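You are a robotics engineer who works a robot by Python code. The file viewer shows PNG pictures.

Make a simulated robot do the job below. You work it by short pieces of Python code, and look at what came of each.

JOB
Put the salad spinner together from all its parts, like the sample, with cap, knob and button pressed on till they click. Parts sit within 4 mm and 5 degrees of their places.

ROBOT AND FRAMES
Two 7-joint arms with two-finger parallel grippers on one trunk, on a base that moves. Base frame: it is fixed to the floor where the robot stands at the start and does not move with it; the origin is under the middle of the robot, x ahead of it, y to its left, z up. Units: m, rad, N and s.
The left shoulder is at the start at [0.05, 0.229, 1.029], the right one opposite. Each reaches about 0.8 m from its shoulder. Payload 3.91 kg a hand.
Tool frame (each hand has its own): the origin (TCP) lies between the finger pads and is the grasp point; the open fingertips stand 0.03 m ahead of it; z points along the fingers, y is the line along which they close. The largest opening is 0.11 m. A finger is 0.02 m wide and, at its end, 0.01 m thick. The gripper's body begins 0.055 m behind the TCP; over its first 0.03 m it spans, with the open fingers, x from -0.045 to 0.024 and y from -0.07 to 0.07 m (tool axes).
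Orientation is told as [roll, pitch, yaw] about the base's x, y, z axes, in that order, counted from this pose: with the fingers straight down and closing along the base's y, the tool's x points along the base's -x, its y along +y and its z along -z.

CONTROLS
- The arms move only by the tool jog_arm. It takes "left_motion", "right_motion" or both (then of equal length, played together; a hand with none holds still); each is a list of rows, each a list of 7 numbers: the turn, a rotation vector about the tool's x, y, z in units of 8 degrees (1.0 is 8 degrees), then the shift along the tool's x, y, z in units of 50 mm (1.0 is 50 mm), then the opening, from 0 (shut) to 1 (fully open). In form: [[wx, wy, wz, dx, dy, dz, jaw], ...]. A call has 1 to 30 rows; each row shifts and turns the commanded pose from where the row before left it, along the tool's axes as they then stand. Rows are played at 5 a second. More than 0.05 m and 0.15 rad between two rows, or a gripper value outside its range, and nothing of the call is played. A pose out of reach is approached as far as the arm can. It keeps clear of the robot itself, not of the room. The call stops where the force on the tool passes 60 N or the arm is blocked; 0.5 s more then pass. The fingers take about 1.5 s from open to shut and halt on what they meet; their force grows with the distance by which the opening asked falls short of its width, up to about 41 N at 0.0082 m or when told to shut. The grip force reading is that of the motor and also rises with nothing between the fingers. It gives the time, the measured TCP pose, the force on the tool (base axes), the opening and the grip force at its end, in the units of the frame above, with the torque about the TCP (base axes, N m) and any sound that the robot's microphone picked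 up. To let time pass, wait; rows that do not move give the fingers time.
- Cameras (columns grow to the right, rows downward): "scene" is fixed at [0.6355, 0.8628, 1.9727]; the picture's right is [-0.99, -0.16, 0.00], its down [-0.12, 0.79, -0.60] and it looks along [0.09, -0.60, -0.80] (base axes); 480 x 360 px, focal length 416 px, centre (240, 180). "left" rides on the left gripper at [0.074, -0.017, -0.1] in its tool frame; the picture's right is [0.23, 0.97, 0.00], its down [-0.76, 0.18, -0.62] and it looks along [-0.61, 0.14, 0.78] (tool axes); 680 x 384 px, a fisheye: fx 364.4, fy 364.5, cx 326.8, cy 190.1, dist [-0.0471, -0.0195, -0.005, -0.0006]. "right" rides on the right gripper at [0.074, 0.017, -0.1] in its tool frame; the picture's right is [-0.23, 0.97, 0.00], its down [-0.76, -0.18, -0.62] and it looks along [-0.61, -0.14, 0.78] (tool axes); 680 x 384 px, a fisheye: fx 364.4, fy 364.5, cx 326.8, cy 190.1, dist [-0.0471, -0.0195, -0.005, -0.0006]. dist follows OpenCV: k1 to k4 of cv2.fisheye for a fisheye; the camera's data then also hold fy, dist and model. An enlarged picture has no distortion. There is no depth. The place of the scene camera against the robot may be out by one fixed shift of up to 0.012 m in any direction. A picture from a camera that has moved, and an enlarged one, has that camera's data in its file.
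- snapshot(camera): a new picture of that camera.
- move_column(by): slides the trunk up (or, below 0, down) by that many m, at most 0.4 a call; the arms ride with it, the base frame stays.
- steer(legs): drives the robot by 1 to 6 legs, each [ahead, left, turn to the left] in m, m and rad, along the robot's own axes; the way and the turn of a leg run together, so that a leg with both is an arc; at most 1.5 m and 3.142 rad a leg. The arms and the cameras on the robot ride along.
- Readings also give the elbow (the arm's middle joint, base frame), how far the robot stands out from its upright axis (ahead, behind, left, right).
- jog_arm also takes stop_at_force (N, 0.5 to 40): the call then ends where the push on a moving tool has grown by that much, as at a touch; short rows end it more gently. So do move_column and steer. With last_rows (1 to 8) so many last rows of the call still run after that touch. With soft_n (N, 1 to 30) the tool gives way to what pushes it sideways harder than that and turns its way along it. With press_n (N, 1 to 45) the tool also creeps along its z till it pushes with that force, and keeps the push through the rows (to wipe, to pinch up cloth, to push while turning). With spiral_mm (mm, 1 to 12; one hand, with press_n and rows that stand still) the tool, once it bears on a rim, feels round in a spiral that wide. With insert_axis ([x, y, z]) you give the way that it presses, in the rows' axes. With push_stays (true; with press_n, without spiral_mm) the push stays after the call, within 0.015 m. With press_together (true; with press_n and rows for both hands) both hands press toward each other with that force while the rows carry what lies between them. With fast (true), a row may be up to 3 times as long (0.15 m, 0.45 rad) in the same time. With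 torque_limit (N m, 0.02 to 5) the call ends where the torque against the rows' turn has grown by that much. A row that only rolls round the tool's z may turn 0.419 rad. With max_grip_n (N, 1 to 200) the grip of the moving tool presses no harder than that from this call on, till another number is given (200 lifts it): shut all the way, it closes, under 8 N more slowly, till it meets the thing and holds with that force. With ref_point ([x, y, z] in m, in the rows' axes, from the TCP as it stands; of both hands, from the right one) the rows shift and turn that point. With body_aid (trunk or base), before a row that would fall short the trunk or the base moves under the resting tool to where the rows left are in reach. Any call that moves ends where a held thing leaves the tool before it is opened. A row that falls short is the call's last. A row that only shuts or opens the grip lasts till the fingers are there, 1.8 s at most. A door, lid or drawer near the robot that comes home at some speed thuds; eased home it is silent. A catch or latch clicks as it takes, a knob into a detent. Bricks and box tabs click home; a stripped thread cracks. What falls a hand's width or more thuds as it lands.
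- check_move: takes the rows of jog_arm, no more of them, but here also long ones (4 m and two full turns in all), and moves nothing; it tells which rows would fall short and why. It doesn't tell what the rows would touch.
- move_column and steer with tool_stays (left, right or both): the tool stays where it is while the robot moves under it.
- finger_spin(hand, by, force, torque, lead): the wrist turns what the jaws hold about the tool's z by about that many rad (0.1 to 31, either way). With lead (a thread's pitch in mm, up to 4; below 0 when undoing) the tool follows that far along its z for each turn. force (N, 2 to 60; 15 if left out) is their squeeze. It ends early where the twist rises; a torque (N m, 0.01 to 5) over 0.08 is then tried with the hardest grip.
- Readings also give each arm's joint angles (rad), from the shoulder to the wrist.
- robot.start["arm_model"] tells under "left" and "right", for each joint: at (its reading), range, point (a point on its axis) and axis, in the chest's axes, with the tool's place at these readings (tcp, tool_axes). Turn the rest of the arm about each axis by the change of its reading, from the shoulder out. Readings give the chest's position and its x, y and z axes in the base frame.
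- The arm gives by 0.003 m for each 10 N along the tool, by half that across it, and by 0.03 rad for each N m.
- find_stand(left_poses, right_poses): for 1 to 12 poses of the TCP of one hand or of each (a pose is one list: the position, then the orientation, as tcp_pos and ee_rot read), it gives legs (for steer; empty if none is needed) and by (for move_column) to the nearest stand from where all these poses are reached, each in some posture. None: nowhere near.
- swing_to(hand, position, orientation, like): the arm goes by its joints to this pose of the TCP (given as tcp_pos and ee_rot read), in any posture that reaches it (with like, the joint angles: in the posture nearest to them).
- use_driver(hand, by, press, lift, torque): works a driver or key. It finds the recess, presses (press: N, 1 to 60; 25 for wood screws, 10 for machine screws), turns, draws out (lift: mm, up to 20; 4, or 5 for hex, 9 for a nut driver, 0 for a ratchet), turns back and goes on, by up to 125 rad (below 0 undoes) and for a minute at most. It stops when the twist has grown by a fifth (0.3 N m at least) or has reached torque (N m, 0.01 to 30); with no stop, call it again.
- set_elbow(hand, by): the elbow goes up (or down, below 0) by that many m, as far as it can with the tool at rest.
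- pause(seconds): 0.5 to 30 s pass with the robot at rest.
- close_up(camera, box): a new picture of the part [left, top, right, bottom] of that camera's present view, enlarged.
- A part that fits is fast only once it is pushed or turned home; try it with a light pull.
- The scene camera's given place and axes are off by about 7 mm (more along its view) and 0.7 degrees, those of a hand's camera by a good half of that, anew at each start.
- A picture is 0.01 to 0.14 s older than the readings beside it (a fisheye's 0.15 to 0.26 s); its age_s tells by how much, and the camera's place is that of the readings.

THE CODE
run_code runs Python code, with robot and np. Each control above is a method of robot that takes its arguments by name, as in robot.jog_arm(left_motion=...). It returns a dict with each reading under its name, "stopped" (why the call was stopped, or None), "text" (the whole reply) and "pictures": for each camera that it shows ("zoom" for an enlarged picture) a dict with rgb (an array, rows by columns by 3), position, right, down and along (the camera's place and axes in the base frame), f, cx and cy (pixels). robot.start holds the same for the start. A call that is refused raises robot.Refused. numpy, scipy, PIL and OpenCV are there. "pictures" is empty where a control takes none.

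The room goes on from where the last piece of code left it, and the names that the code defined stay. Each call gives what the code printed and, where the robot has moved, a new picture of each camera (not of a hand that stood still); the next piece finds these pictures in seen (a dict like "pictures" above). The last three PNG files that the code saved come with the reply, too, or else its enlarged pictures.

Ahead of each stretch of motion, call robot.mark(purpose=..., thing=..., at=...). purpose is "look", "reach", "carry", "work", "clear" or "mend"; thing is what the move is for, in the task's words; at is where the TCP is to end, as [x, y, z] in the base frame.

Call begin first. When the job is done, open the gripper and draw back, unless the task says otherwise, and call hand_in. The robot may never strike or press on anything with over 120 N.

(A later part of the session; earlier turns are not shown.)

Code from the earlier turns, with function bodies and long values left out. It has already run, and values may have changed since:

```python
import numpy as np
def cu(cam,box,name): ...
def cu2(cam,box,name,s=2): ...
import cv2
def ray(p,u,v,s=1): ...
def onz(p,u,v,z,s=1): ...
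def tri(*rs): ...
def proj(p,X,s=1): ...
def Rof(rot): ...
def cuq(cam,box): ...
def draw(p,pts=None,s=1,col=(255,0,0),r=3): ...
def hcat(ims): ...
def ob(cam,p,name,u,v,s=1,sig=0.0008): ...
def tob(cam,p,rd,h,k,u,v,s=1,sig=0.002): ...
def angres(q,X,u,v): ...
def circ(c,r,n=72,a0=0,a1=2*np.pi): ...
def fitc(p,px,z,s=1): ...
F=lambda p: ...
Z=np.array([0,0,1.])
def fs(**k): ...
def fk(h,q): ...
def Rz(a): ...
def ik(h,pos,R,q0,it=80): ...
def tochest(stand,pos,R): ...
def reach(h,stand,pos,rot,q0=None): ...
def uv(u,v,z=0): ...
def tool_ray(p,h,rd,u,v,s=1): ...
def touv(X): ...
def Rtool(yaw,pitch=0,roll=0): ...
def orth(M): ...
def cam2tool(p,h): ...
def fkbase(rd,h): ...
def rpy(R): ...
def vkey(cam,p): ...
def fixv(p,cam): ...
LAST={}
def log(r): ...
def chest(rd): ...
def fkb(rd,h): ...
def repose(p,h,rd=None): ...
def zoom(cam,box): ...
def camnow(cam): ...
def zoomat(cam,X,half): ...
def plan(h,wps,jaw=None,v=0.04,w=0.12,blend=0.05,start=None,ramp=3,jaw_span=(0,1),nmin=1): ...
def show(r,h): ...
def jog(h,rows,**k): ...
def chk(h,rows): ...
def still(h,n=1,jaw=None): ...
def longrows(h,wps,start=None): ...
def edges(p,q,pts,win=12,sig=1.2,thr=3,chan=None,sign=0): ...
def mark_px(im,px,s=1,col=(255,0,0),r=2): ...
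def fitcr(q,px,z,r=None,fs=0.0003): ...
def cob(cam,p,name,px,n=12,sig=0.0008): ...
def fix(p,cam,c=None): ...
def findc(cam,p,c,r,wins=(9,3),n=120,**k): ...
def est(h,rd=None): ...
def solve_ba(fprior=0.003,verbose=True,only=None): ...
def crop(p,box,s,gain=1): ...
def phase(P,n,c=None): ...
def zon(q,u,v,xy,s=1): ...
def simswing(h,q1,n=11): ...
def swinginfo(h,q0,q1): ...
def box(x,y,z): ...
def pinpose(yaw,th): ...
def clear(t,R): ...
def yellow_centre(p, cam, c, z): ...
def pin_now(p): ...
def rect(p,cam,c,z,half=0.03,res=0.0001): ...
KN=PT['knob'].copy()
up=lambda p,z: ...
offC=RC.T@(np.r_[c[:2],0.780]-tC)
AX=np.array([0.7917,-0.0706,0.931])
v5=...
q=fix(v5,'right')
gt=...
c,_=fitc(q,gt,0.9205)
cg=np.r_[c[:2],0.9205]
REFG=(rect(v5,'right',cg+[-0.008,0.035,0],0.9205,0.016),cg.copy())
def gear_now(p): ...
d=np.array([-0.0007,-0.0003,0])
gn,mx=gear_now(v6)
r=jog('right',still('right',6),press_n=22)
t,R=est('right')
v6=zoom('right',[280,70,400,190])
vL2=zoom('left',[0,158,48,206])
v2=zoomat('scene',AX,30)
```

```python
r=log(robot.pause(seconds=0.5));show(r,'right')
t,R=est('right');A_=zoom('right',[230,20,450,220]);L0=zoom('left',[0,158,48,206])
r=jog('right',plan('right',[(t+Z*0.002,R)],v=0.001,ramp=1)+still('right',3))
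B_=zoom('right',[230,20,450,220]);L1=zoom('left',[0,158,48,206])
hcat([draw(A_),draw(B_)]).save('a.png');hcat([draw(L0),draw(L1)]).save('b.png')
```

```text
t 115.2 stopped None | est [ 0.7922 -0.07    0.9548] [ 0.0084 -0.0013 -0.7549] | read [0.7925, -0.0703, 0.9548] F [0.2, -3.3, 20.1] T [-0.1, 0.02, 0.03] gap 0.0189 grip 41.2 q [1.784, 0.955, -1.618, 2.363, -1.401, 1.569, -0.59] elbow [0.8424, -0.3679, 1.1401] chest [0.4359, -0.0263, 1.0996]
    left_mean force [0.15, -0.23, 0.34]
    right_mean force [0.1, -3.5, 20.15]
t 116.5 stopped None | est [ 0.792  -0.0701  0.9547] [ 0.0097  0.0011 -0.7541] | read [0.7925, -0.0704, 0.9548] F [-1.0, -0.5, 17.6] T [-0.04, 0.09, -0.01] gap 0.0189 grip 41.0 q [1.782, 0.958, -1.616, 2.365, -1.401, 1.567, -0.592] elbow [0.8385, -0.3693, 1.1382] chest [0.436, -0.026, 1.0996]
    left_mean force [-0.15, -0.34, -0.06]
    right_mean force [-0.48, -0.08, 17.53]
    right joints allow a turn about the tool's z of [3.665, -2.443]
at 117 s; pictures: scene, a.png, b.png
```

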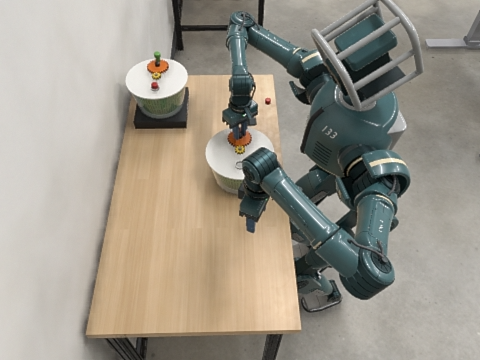

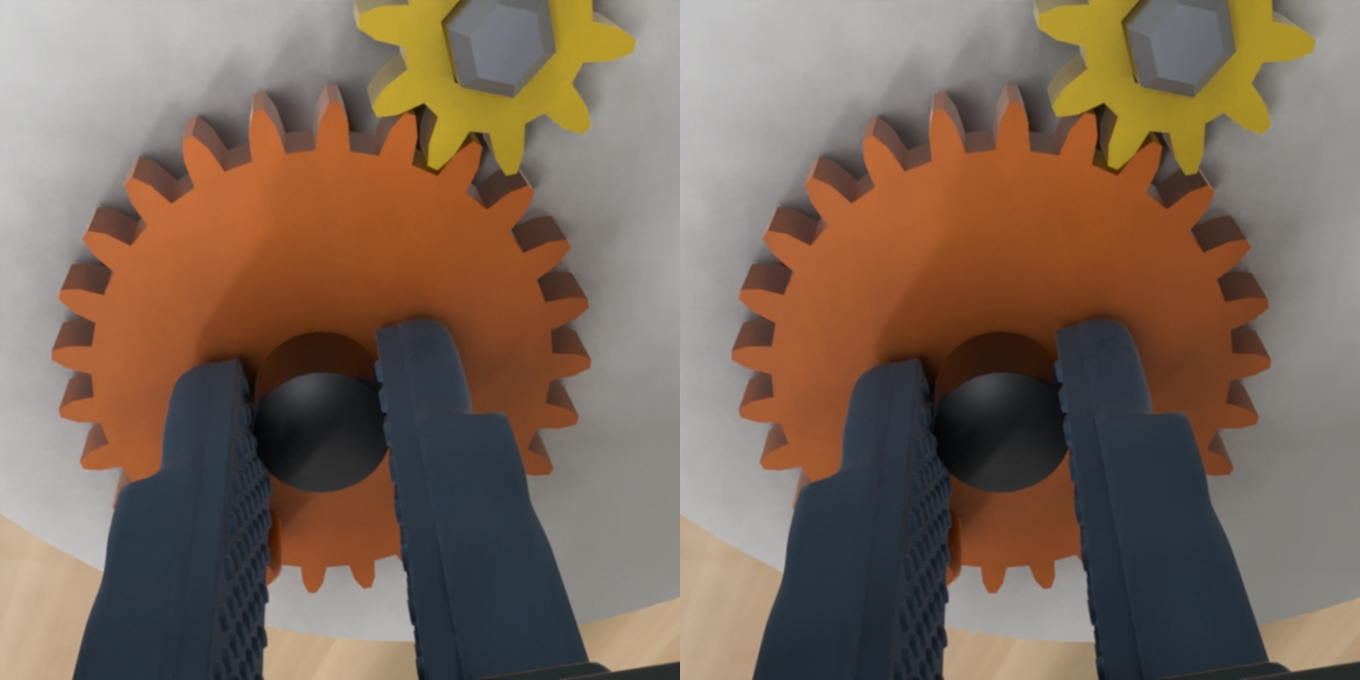

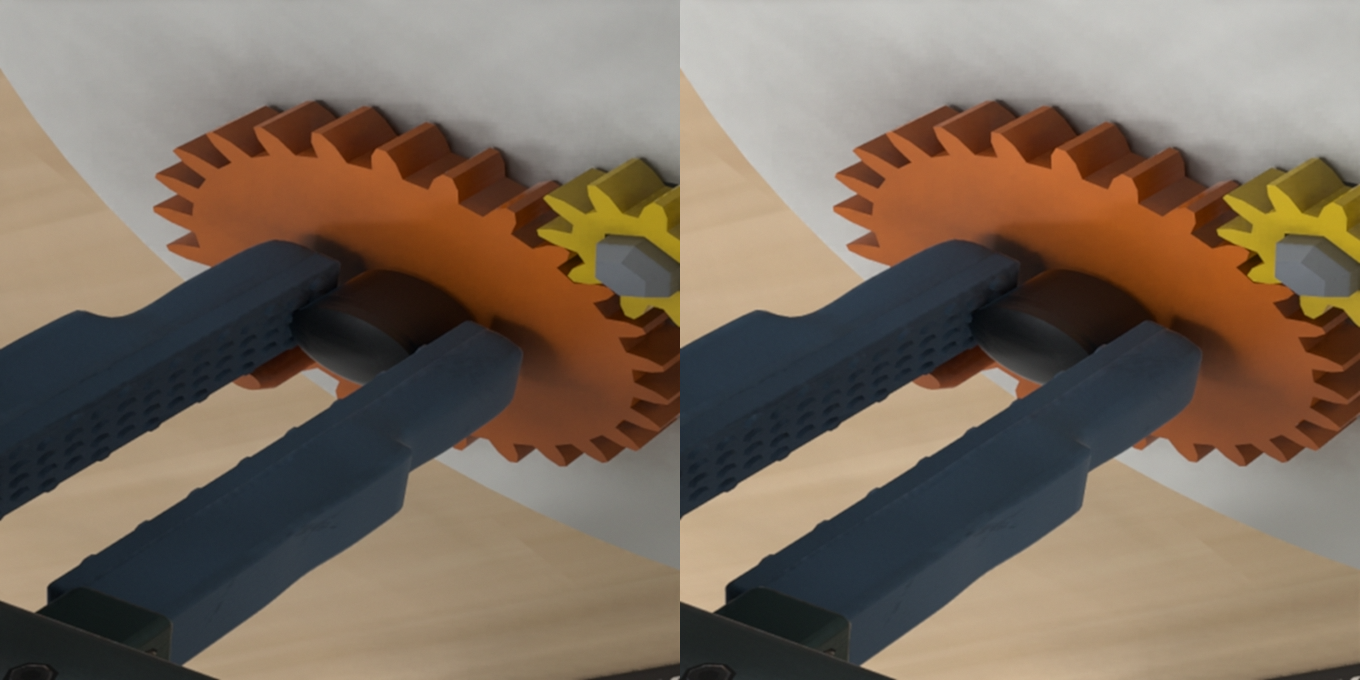

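```python
def lightpull(z0,base=-0.1):
    for i in range(4):
        t,R=est('right');f=LAST['right_mean force'][2] if i else max(LAST['right_mean force'][2],LAST['right_wrist_force'][2])
        if f<base-0.9 or t[2]-z0>0.002: break
        dz=max(f,0)*0.0003+0.0012
        jog('right',plan('right',[(t+Z*dz,R)],v=0.002,ramp=1)+still('right',3))
lightpull(0.9548)
B_=zoom('right',[230,20,450,220]);L1=zoom('left',[0,158,48,206])
hcat([draw(A_),draw(B_)]).save('a.png');hcat([draw(L0),draw(L1)]).save('b.png')
```

```text
t 118.0 stopped None | est [ 0.7909 -0.0704  0.9546] [ 0.0057  0.0015 -0.754 ] | read [0.7902, -0.07, 0.954] F [0.4, 0.5, -1.5] T [0.01, -0.02, 0.01] gap 0.0189 grip 40.8 q [1.782, 0.958, -1.614, 2.365, -1.398, 1.571, -0.592] elbow [0.8385, -0.3693, 1.1382] chest [0.4367, -0.0244, 1.1002]
    left_mean force [-0.04, 0.02, -0.01]
    right_mean force [-0.3, 0.57, -0.66]
    right joints allow a turn about the tool's z of [3.665, -2.443]
t 118.9 stopped None | est [ 0.7911 -0.0708  0.9553] [ 0.0053 -0.0003 -0.754 ] | read [0.7908, -0.0707, 0.9549] F [-0.1, 0.0, -2.4] T [-0.01, -0.01, 0.02] gap 0.0189 grip 41.3 q [1.784, 0.958, -1.613, 2.365, -1.396, 1.574, -0.592] elbow [0.8385, -0.3693, 1.1382] chest [0.4368, -0.0245, 1.1002]
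    left_mean force [0.12, 0.21, -0.17]
    right_mean force [0.05, -0.66, -2.26]
    right joints allow a turn about the tool's z of [3.665, -2.443]
at 119 s; pictures: scene, a.png, b.png
```

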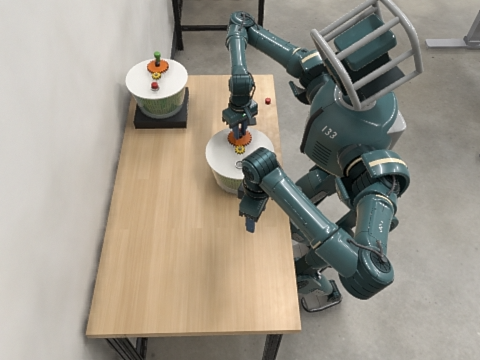

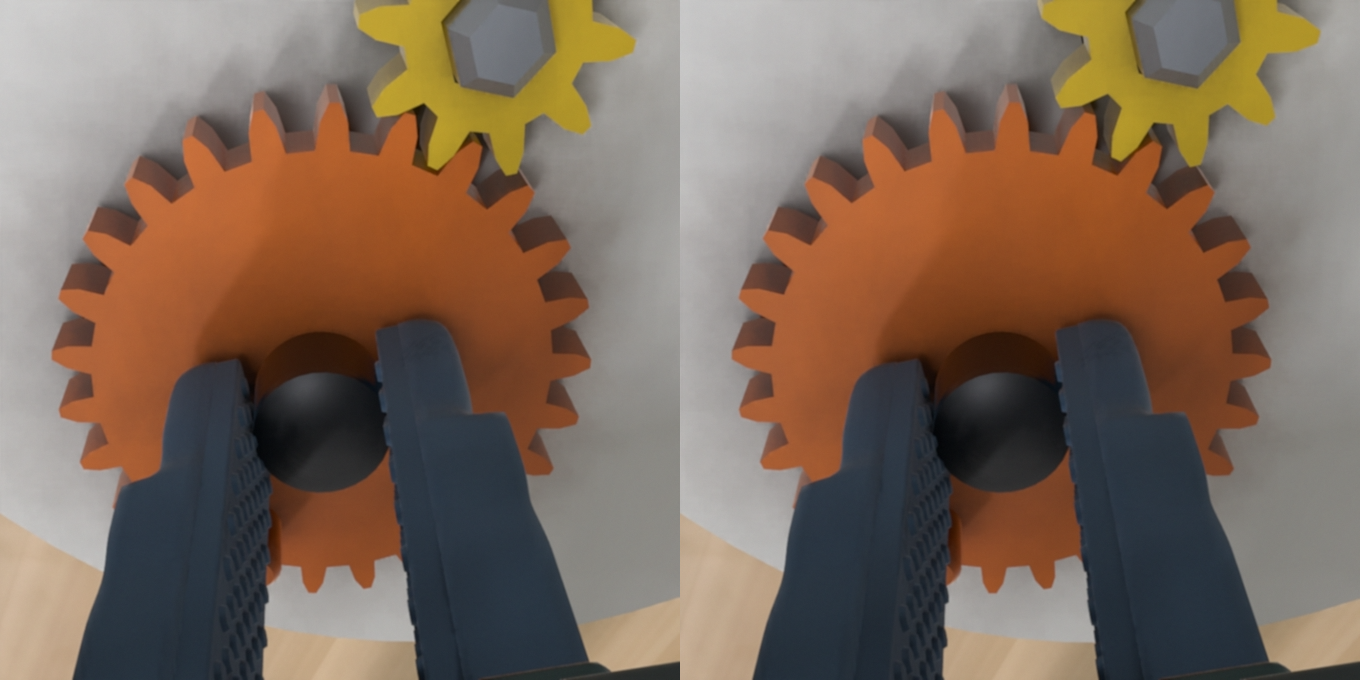

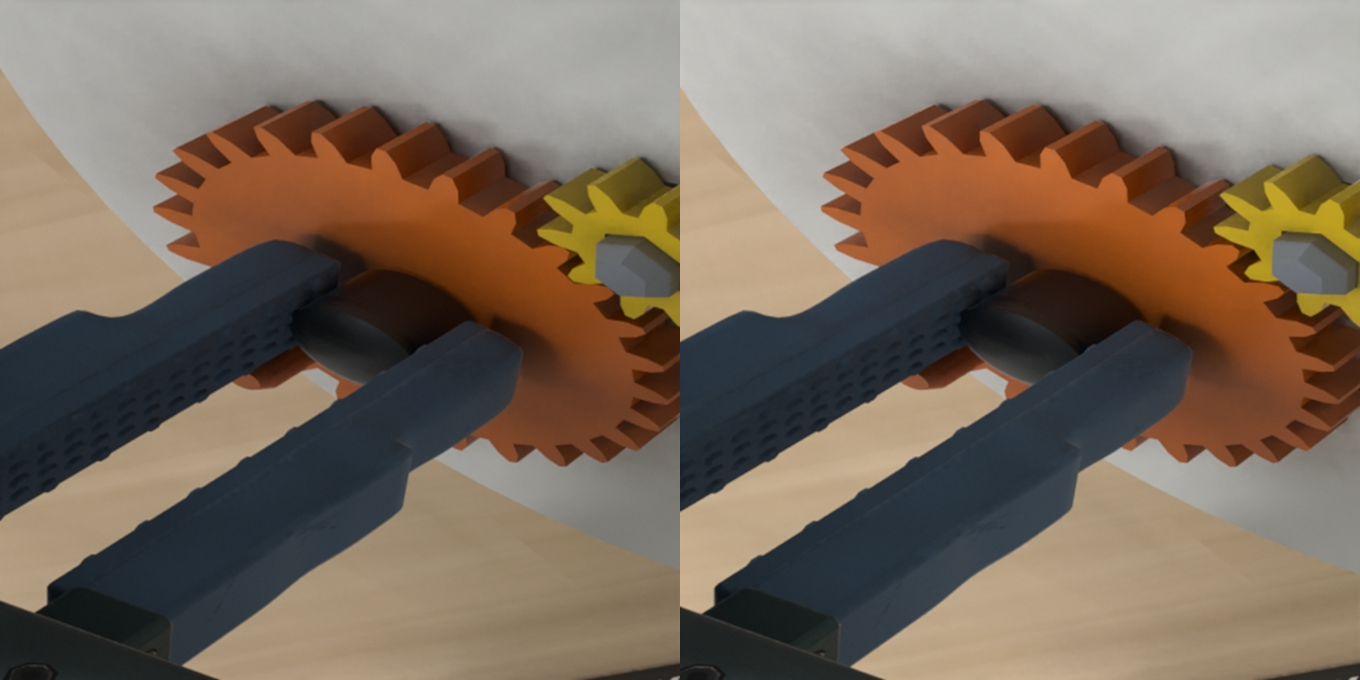

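```python
t,R=est('right')
robot.mark(purpose='clear',thing='cap',at=(t+Z*0.04).tolist())
r=jog('right',plan('right',[(t+[0,0.0004,-0.0012],R)],v=0.002,ramp=1)+still('right',1,0.032))
t,R=est('right');gk=np.r_[KN[:2],0.828];Rk=Rtool(-0.7)
robot.mark(purpose='reach',thing='knob',at=gk.tolist())
rows=plan('right',[(t+Z*0.045,R),(np.array([0.83,-0.2,0.99]),Rk),(gk+Z*0.09,Rk),(gk+Z*0.026,Rk)],jaw=0.045,v=0.035,blend=0.04);res=robot.check_move(right_motion=rows)['text'];print(res)
if 'every row' in res:
    r=jog('right',rows+still('right',2,0.045))
    w1=zoomat('right',KN-Z*0.012,65);w2=zoomat('scene',AX,30);w3=zoom('left',[0,158,48,206])
    draw(fix(w1,'right'),[KN],1.5).save('a.png');hcat([draw(w3),draw(w2,None,2)]).save('b.png')
```

```text
t 119.6 stopped None | est [ 0.7909 -0.0694  0.955 ] [ 0.0043  0.0003 -0.7548] | read [0.7904, -0.0697, 0.9546] F [0.5, 0.4, 0.6] T [-0.01, 0.01, 0.0] gap 0.0319 grip 0.0 q [1.782, 0.951, -1.613, 2.361, -1.396, 1.573, -0.588] elbow [0.8385, -0.3667, 1.1405] chest [0.4367, -0.0244, 1.1002]
    right joints allow a turn about the tool's z of [3.665, -2.443]
every row is in reach
t 123.5 stopped None | est [ 0.8663 -0.4828  0.8513] [-0.0016  0.0053 -0.7012] | read [0.8662, -0.4827, 0.8521] F [-0.3, 0.2, -0.3] T [0.01, 0.0, 0.0] gap 0.0438 grip 0.1 q [1.738, 2.025, -1.85, 1.831, -1.672, 1.471, -2.227] elbow [0.5703, -0.5277, 1.0736] chest [0.4362, -0.0238, 1.1002]
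    left_mean force [0.3, 0.22, -0.29]
    right_mean force [-0.06, -0.09, -0.63]
    right joints allow a turn about the tool's z of [5.236, -0.698]
at 124 s; pictures: scene, right, a.png, b.png
```

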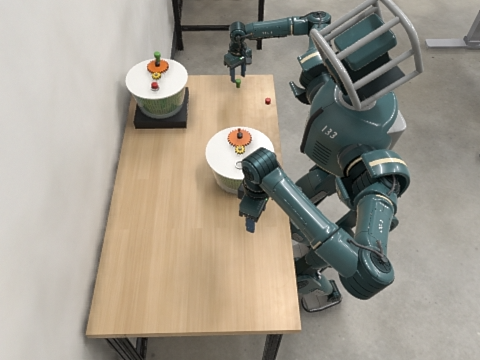

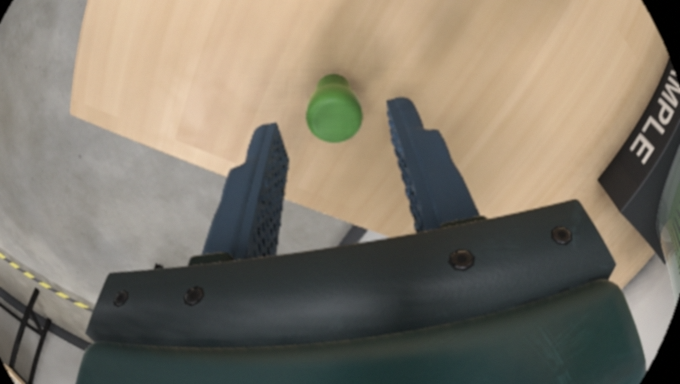

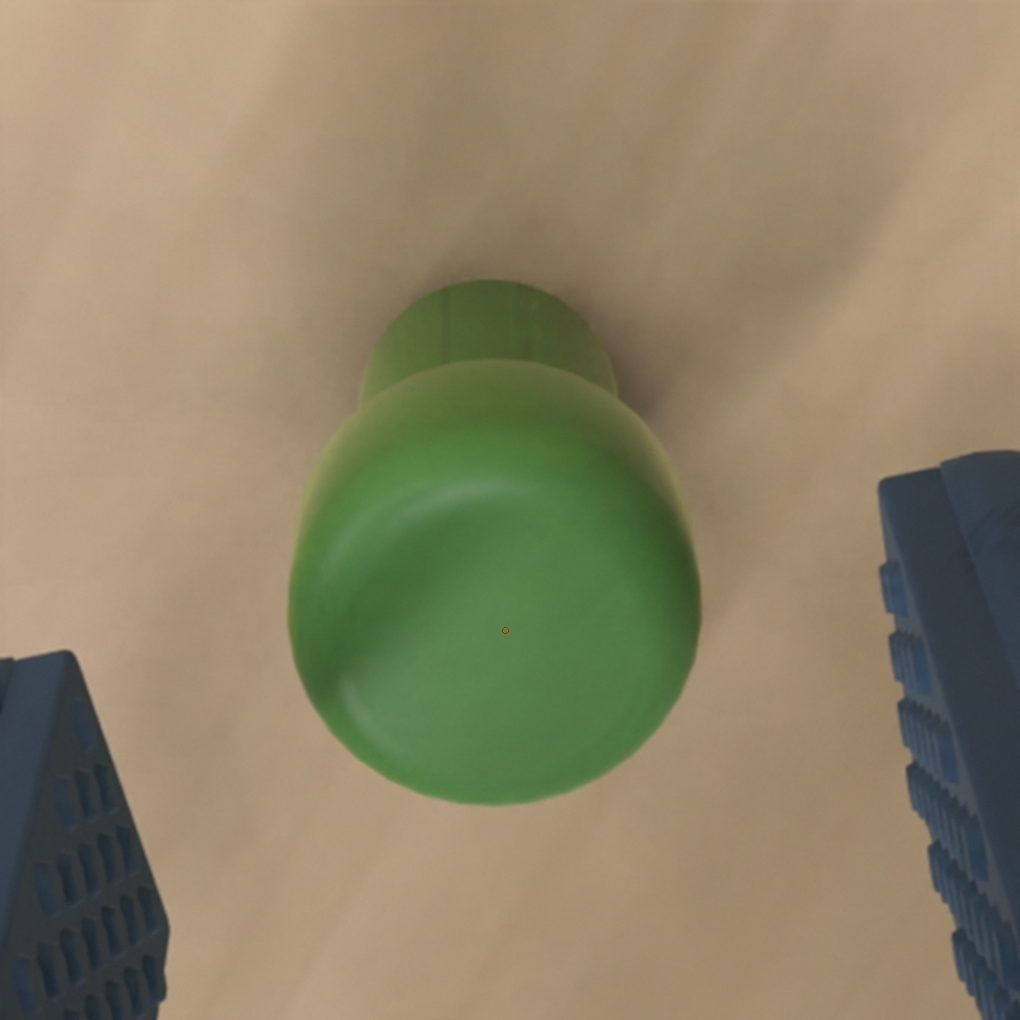

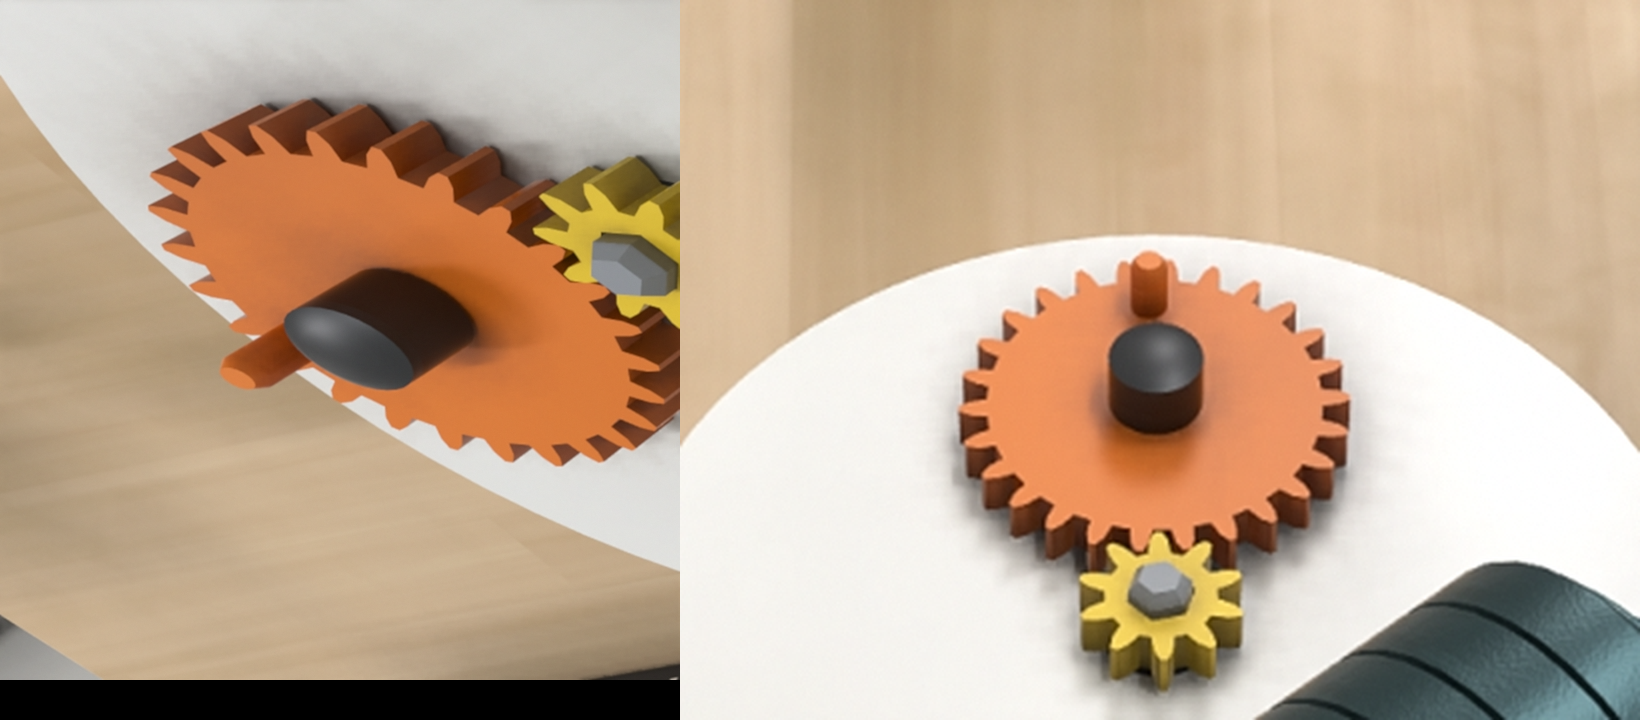

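```python
q=fix(w1,'right');cb,_=fitc(q,[(492,279),(400,313),(585,318),(362,385),(616,385)],0.780,1.5);chd,_=fitc(q,[(288,610),(702,605),(495,806),(345,745),(640,750)],0.812,1.5);print(cb,chd)
gk=np.r_[(cb[:2]+chd[:2])/2,0.8275]
r=jog('right',plan('right',[(gk,Rk)],v=0.005,ramp=1,jaw=0.036),stop_at_force=4)
r=jog('right',still('right',2,0.0))
tK,RK=est('right');w4=zoom('right',[275,65,395,185]);draw(w4,None,1.5).save('a.png')
```

```text
[ 0.8649 -0.4816  0.0089] [ 0.8653 -0.4821  0.0124]
t 125.0 stopped None | est [ 0.8642 -0.4805  0.8295] [-0.0008 -0.0032 -0.6994] | read [0.8644, -0.4805, 0.8291] F [0.3, -0.1, 0.0] T [-0.02, 0.01, 0.01] gap 0.0365 grip 0.1 q [1.723, 2.023, -1.908, 1.836, -1.691, 1.395, -2.215] elbow [0.5737, -0.529, 1.0734] chest [0.4364, -0.025, 1.0984]
    right joints allow a turn about the tool's z of [5.236, -0.698]
t 125.7 stopped None | est [ 0.8638 -0.4802  0.8293] [-0.0018 -0.0025 -0.6981] | read [0.8644, -0.4805, 0.8291] F [-0.2, 0.1, 0.1] T [0.0, 0.0, -0.02] gap 0.023 grip 40.4 q [1.721, 2.023, -1.908, 1.838, -1.691, 1.395, -2.215] elbow [0.5737, -0.529, 1.0734] chest [0.4364, -0.025, 1.0985]
    left_mean force [-0.05, 0.05, 0.09]
    right_mean force [-0.09, -0.21, -0.37]
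    right joints allow a turn about the tool's z of [5.236, -0.698]
at 126 s; pictures: scene, right, a.png
```

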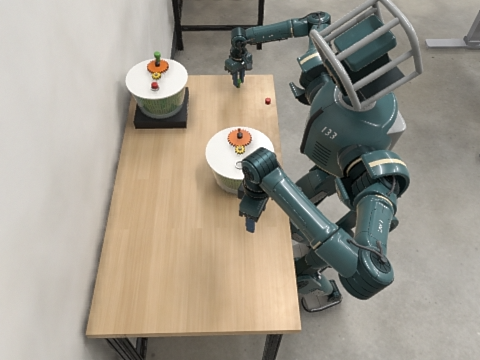

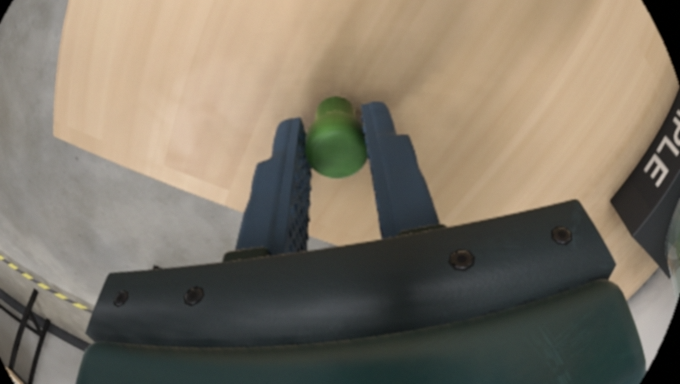

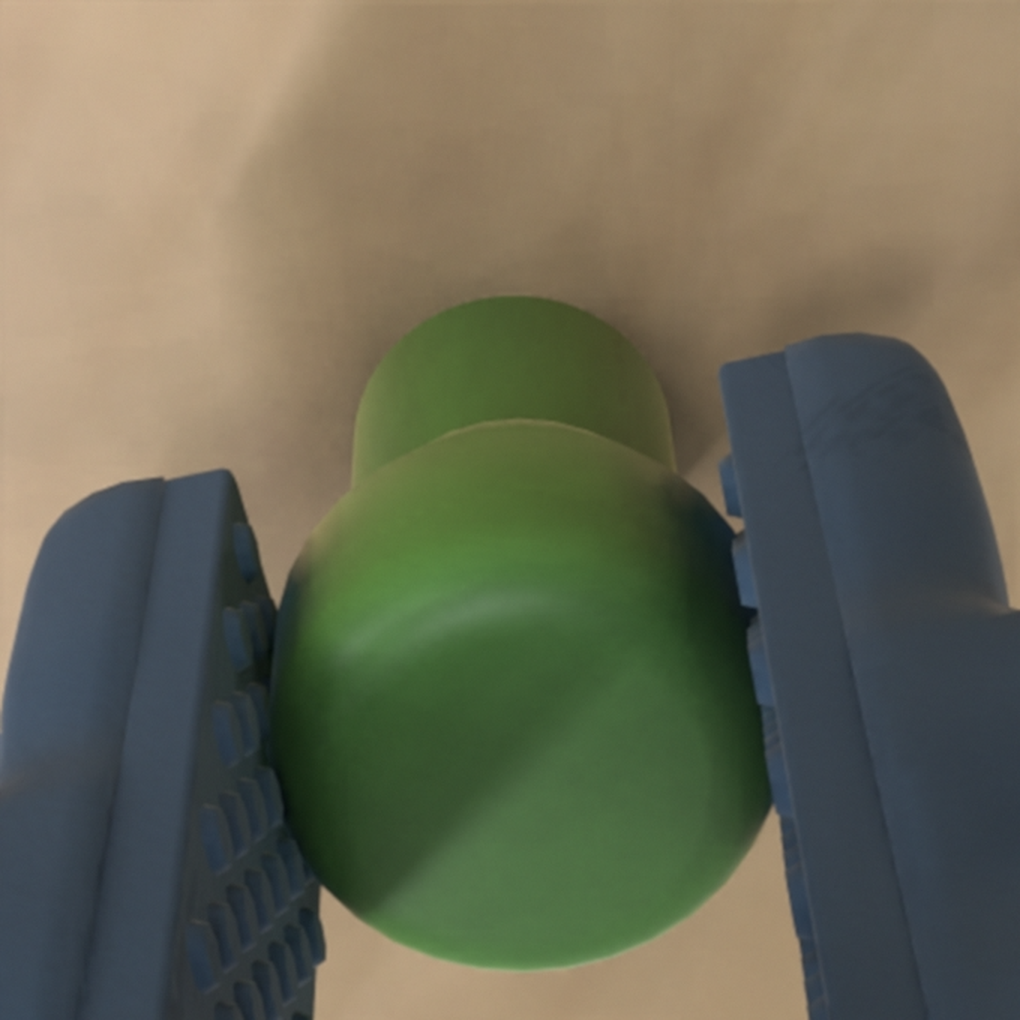

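```python
q=fix(w4,'right');cb,e_=fitc(q,[(516,295),(410,334),(620,332),(357,430),(668,420)],0.780,1.5);chd,_=fitc(q,[(525,970),(360,917),(700,905),(272,720),(768,815)],0.812,1.5);print(cb,e_,chd)
offK=RK.T@(np.r_[cb[:2]*0.7+chd[:2]*0.3,0.780]-tK);print(offK)
CR=onz(F(w2),469,262,0.9352,2);print(CR)
Rq=Rz(-0.75-rpy(RK)[2])@RK
tg=CR+Z*0.007-Rq@offK
robot.mark(purpose='carry',thing='knob',at=(tg-Z*0.02).tolist())
rows=plan('right',[(tK+Z*0.09,RK),(np.array([0.83,-0.22,1.015]),Rq),(tg+Z*0.022,Rq),(tg+Z*0.004,Rq)],v=0.035,blend=0.04)+plan('right',[(tg,Rq)],v=0.002,ramp=1,start=(tg+Z*0.004,Rq))
res=robot.check_move(right_motion=rows)['text'];print(res)
if 'every row' in res:
    r=jog('right',rows+still('right',2));print(tg)
    t,R=est('right');w5=zoom('right',[265,0,455,190]);print('knob foot',t+R@offK)
    w3=zoom('left',[0,162,48,210]);w2=zoomat('scene',AX,30)
    draw(fix(w5,'right'),np.r_[circ(CR-Z*0.0147,0.004,12),circ(t+R@offK,0.009,16)],1.5).save('a.png');hcat([draw(w3),draw(w2,None,2)]).save('b.png')
```

```text
[ 0.8651 -0.4814  0.0089] 6.006227888321128e-05 [ 0.8657 -0.4822  0.0124]
[-0.0019 -0.      0.0493]
[ 0.7969 -0.0952  0.9352]
every row is in reach
t 130.2 stopped None | est [ 0.7951 -0.0956  0.9922] [-0.0016 -0.0021 -0.7556] | read [0.7943, -0.0957, 0.9914] F [0.1, -1.4, 0.2] T [0.01, -0.01, -0.03] gap 0.023 grip 41.2 q [1.817, 1.045, -1.499, 2.361, -1.281, 1.684, -0.658] elbow [0.8216, -0.3947, 1.1459] chest [0.4353, -0.0247, 1.1008]
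    left_mean force [0.22, -0.15, -0.12]
    right_mean force [0.33, -0.25, -0.27]
    right joints allow a turn about the tool's z of [3.665, -2.269]
[ 0.7955 -0.0938  0.9915]
knob foot [ 0.7964 -0.0971  0.9429]
at 130 s; pictures: scene, right, a.png, b.png
```

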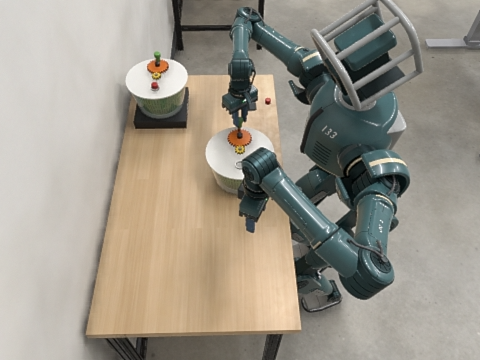

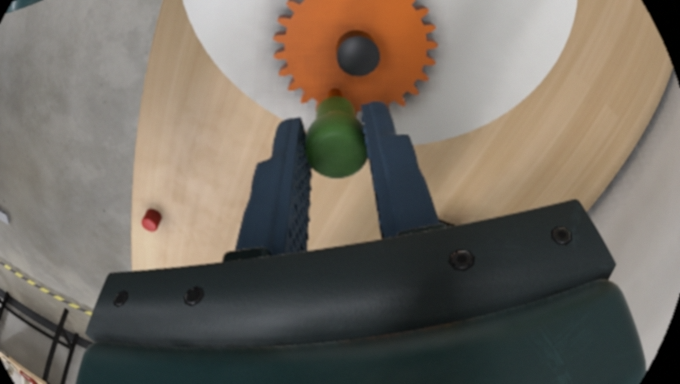

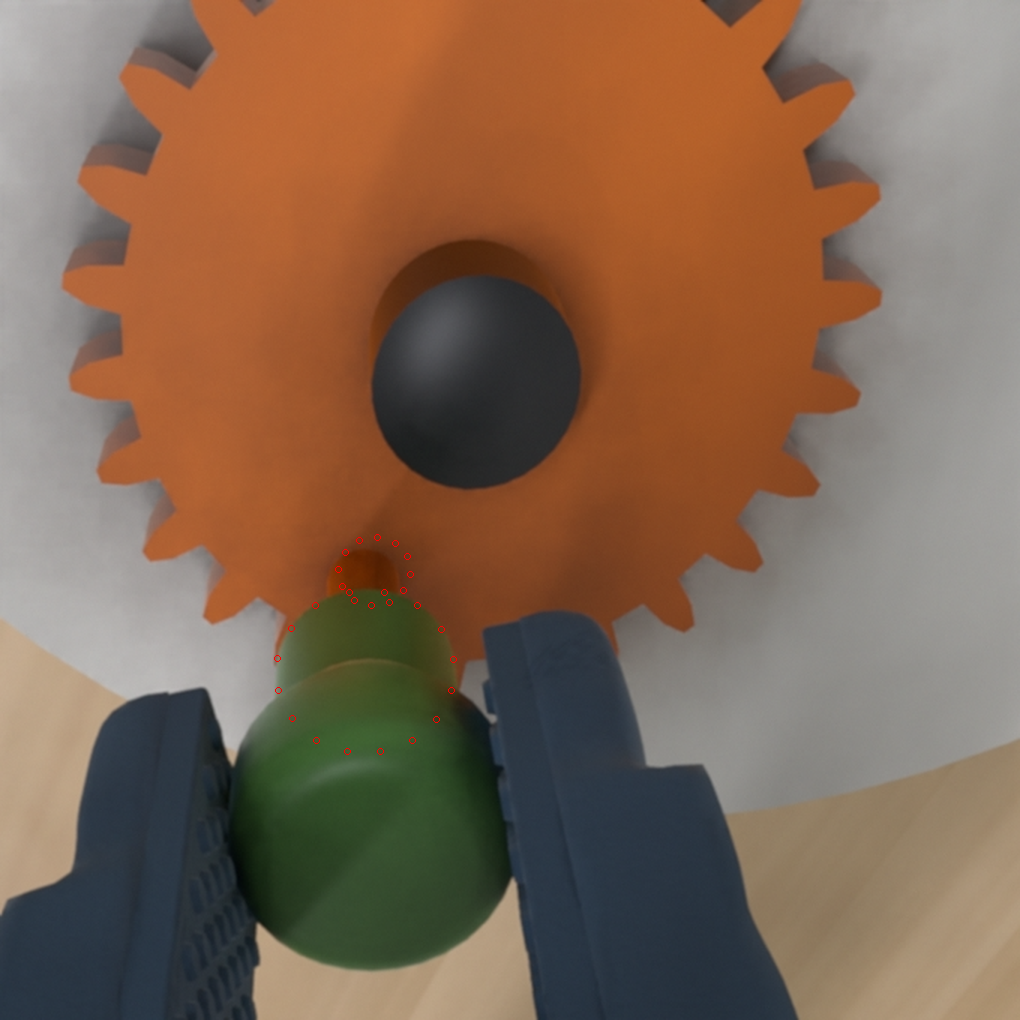

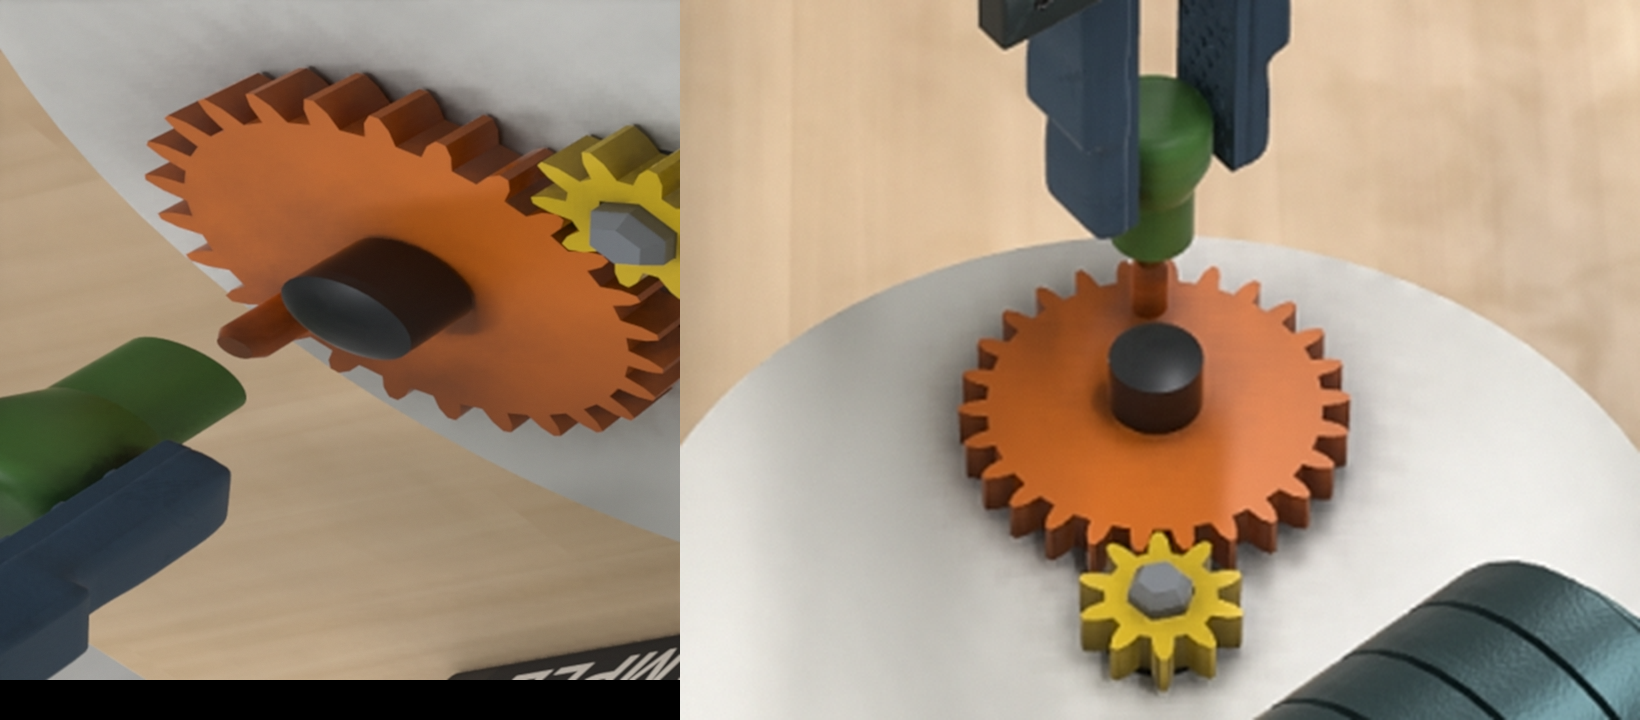

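```python
t,R=est('right');q=fix(w5,'right')
gt=np.array([(124,70),(80,176),(62,281),(70,384),(100,478),(147,558),(208,621),(689,628),(759,567),(817,490),(859,400),(881,298),(879,190),(851,87)],float)/1.5
for z in(0.919,0.9205,0.922): print(z,fitc(q,gt,z))
c,_=fitc(q,gt,0.9205);cg=np.r_[c[:2],0.9205];gph=phase([onz(q,u,v,0.9205) for u,v in gt],26,cg)
a_=gph[0]+180/26;a_+=round((-78.3-a_)/(360/26))*360/26
cr1=cg+0.028*np.array([np.cos(np.radians(a_)),np.sin(np.radians(a_)),0]);cr2,_=fitc(q,[(365,549),(327,585),(398,580)],0.9205,1.5);print(a_,cr1,cr2)
REFK=(rect(w5,'right',cg+[0.028,0.02,0],0.9205,0.013),cg.copy())
def crank_now(p):
    cur=rect(p,'right',REFK[1]+[0.028,0.02,0],0.9205,0.017);m=cv2.matchTemplate(cur,REFK[0],cv2.TM_CCOEFF_NORMED);_,mx,_,l=cv2.minMaxLoc(m)
    return cr1+np.array([l[0]-40,40-l[1],0])*0.0001,mx
d=np.r_[(cr1-(t+R@offK))[:2],0];print(d)
r=jog('right',plan('right',[(t+d*0.85-Z*0.002,R),(t+d*0.85-Z*0.006,R)],v=0.002,ramp=1,blend=0.0005)+still('right',2))
t,R=est('right');w6=zoom('right',[265,0,455,190]);cn,mx=crank_now(w6);print('offset',t+R@offK-cn,mx)
w3=zoom('left',[0,162,48,210]);w2=zoomat('scene',AX,30)
hcat([draw(w3),draw(w2,None,2)]).save('b.png')
```

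```text
0.919 (array([ 0.7912, -0.07  ,  0.0417]), np.float64(0.00010044034625260323))
0.9205 (array([ 0.7908, -0.0697,  0.0414]), np.float64(9.958220316555466e-05))
0.922 (array([ 0.7905, -0.0694,  0.041 ]), np.float64(9.8724060072157e-05))
-77.95384615384616 [ 0.7967 -0.0971  0.9205] [ 0.7965 -0.0971  0.004 ]
[0.0002 0.     0.    ]
t 131.5 stopped None | est [ 0.796  -0.0934  0.9867] [-0.0025 -0.0021 -0.7558] | read [0.7961, -0.0934, 0.9866] F [0.4, 0.9, 0.2] T [-0.02, -0.03, 0.0] gap 0.023 grip 41.0 q [1.803, 1.038, -1.508, 2.361, -1.3, 1.674, -0.654] elbow [0.8241, -0.3903, 1.1414] chest [0.4353, -0.0247, 1.1008]
    left_mean force [0.6, -0.09, -0.53]
    right_mean force [-0.42, -0.19, 0.04]
    right joints allow a turn about the tool's z of [3.665, -2.269]
offset [0.0005 0.0021 0.0169] 0.9981195330619812
at 132 s; pictures: scene, right, b.png
```

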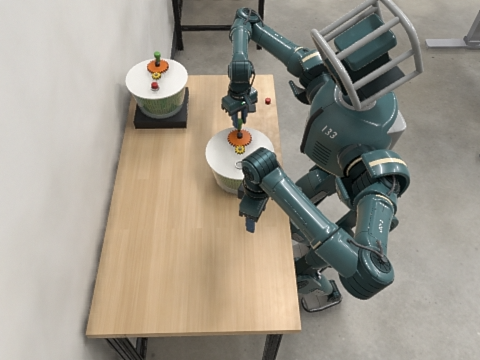

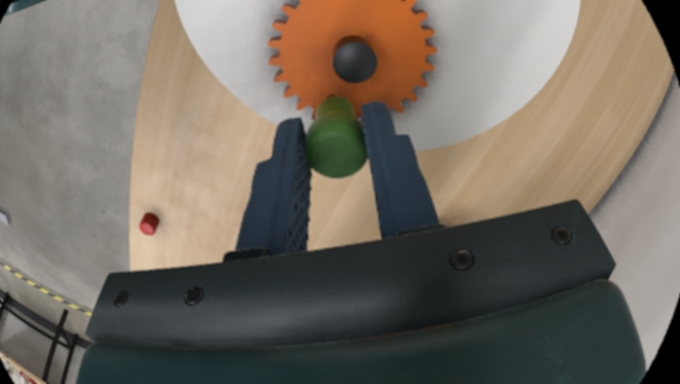

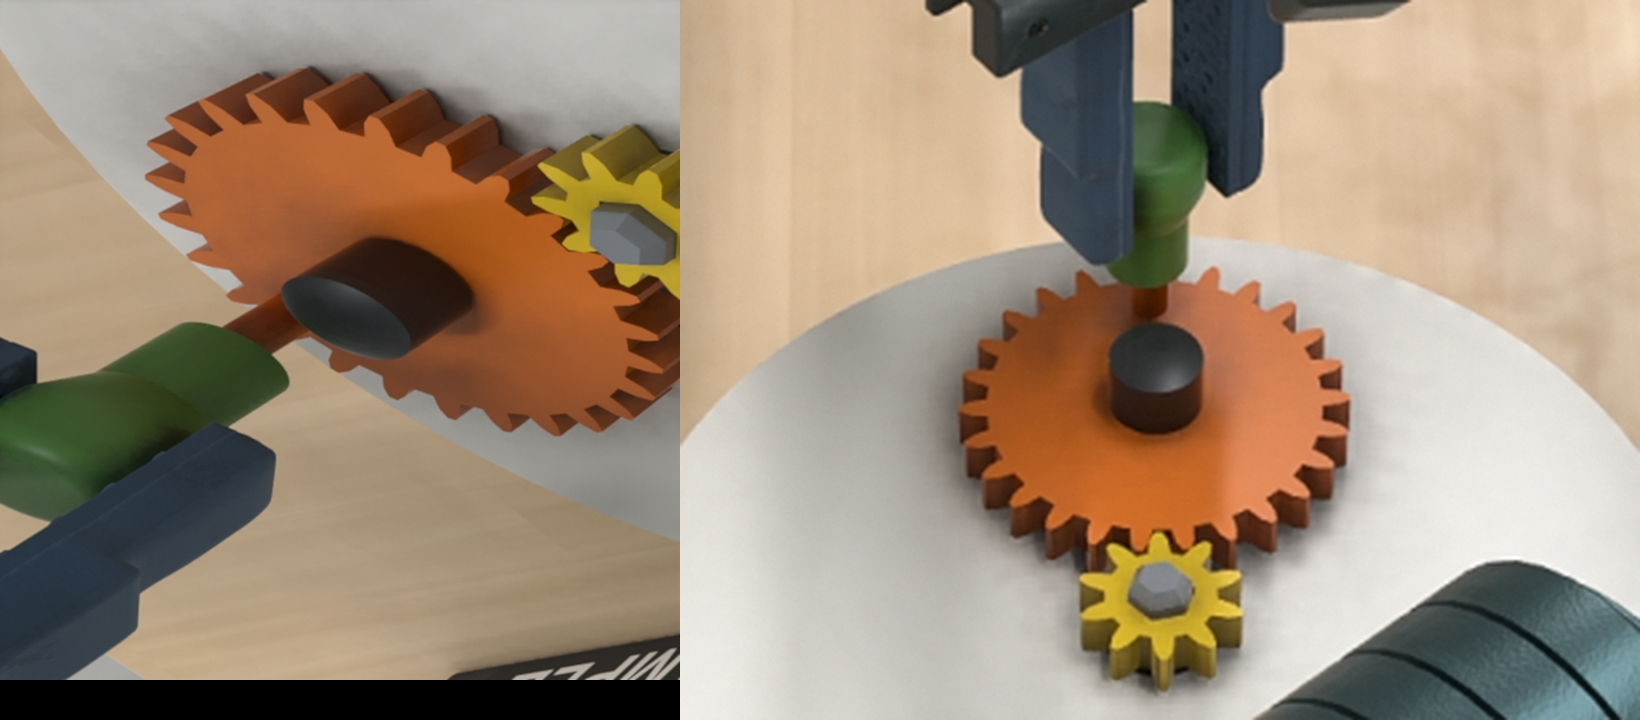

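```python
t,R=est('right');d=np.array([-0.0004,-0.0017,0])
r=jog('right',plan('right',[(t+d-Z*0.0015,R)],v=0.0015,ramp=1)+still('right',2))
t,R=est('right');w6=zoom('right',[265,0,455,190]);cn,mx=crank_now(w6);o_=t+R@offK-cn;print('offset',o_,mx)
if np.hypot(*o_[:2])<0.0011:
    d=-np.r_[o_[:2],0]*0.7
    r=jog('right',plan('right',[(t+d-Z*0.0007,R),(t+d-Z*0.017,R)],v=0.0015,ramp=1,blend=0.0003),stop_at_force=6)
    t,R=est('right');print('knob foot',t+R@offK)
w3=zoom('left',[0,162,48,210]);w2=zoomat('scene',AX,30)
hcat([draw(w3),draw(w2,None,2)]).save('b.png')
```

```text
t 132.4 stopped None | est [ 0.7964 -0.096   0.9843] [-0.002  -0.0025 -0.7556] | read [0.7968, -0.0962, 0.9839] F [1.1, 0.2, -0.7] T [-0.01, 0.0, -0.01] gap 0.023 grip 41.0 q [1.798, 1.049, -1.51, 2.367, -1.307, 1.672, -0.66] elbow [0.8206, -0.3946, 1.1384] chest [0.4353, -0.0247, 1.1008]
    left_mean force [0.12, 0.16, -0.14]
    right_mean force [-0.13, -0.33, -0.04]
    right joints allow a turn about the tool's z of [3.665, -2.269]
offset [0.0009 0.0001 0.0146] 0.9979103207588196
t 135.1 stopped None | est [ 0.7955 -0.0956  0.9689] [ 0.0021 -0.0052 -0.7577] | read [0.7954, -0.0954, 0.9681] F [0.3, -0.9, 5.4] T [0.04, -0.01, -0.03] gap 0.023 grip 41.2 q [1.763, 1.054, -1.531, 2.386, -1.36, 1.646, -0.651] elbow [0.8216, -0.3908, 1.1327] chest [0.4352, -0.0248, 1.1009]
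    right joints allow a turn about the tool's z of [3.665, -2.269]
    heard snap
knob foot [ 0.7971 -0.0971  0.9197]
at 135 s; pictures: scene, right, b.png
```

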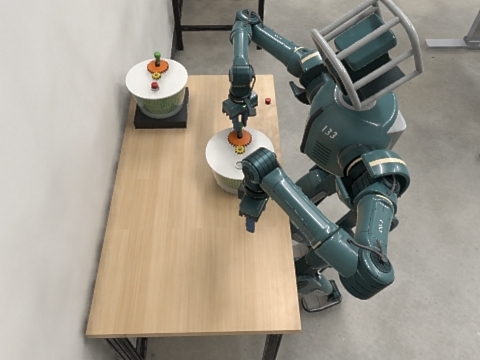

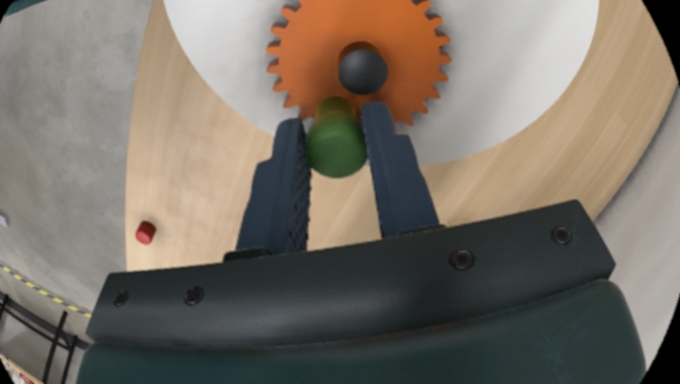

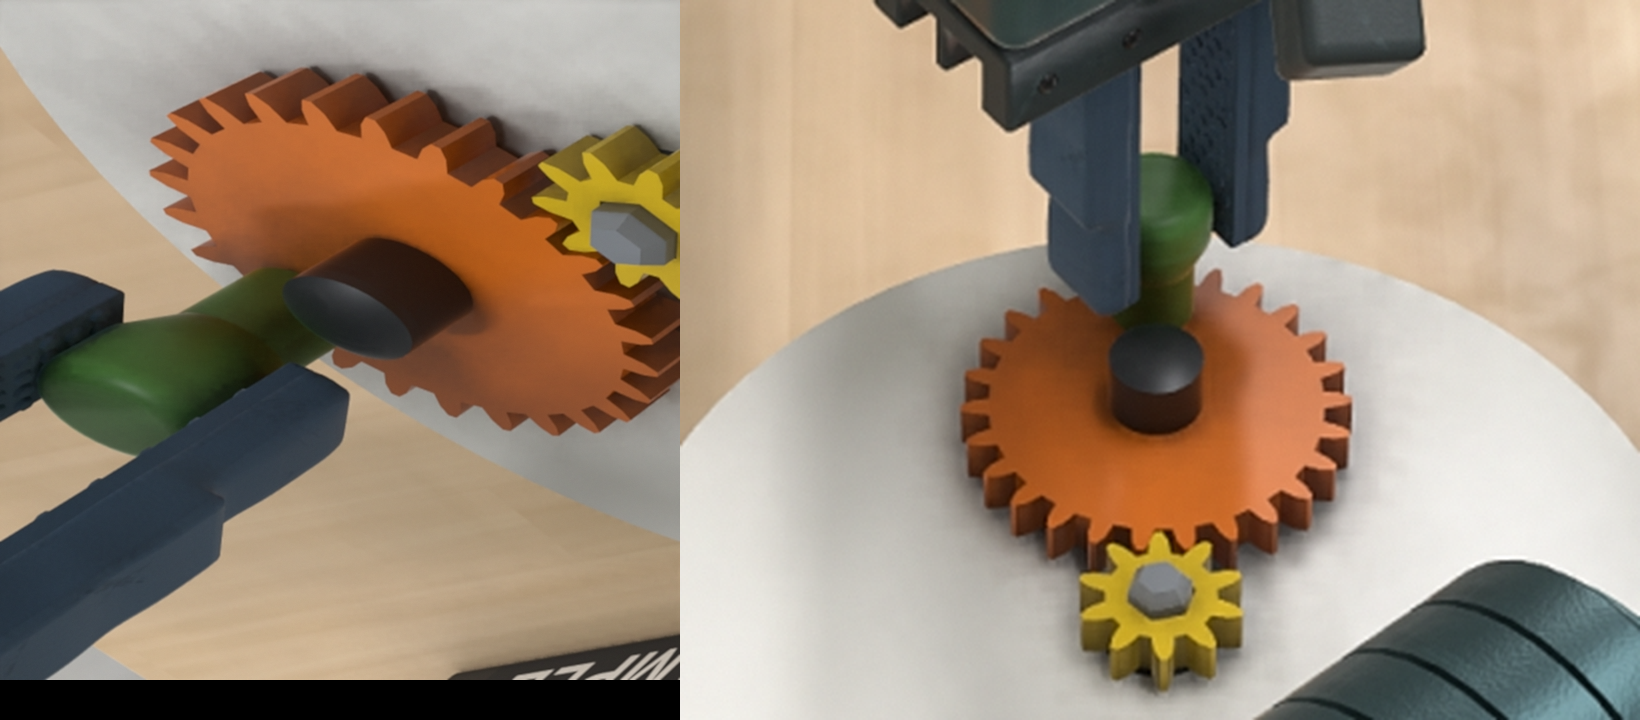

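```python
t,R=est('right');z0=t[2]
robot.mark(purpose='work',thing='knob',at=(t+Z*0.002).tolist())
r=jog('right',plan('right',[(t+Z*0.0042,R)],v=0.002,ramp=1)+still('right',3))
if r['right_mean force'][2]>-1.2:
    t,R=est('right');r=jog('right',plan('right',[(t+Z*0.0012,R)],v=0.002,ramp=1)+still('right',3))
w3b=zoom('left',[0,162,48,210])
hcat([draw(w3),draw(w3b)]).save('b.png')
```

```text
t 136.5 stopped None | est [ 0.7947 -0.0949  0.9716] [-0.0034 -0.0037 -0.7559] | read [0.7949, -0.0942, 0.9715] F [-0.4, 0.0, -1.1] T [-0.05, 0.01, 0.04] gap 0.023 grip 40.7 q [1.766, 1.049, -1.525, 2.382, -1.347, 1.653, -0.651] elbow [0.8214, -0.3936, 1.1348] chest [0.4354, -0.0247, 1.1008]
    left_mean force [0.29, 0.18, -0.1]
    right_mean force [0.13, 0.1, -2.1]
    right joints allow a turn about the tool's z of [3.665, -2.269]
at 137 s; pictures: scene, b.png
```

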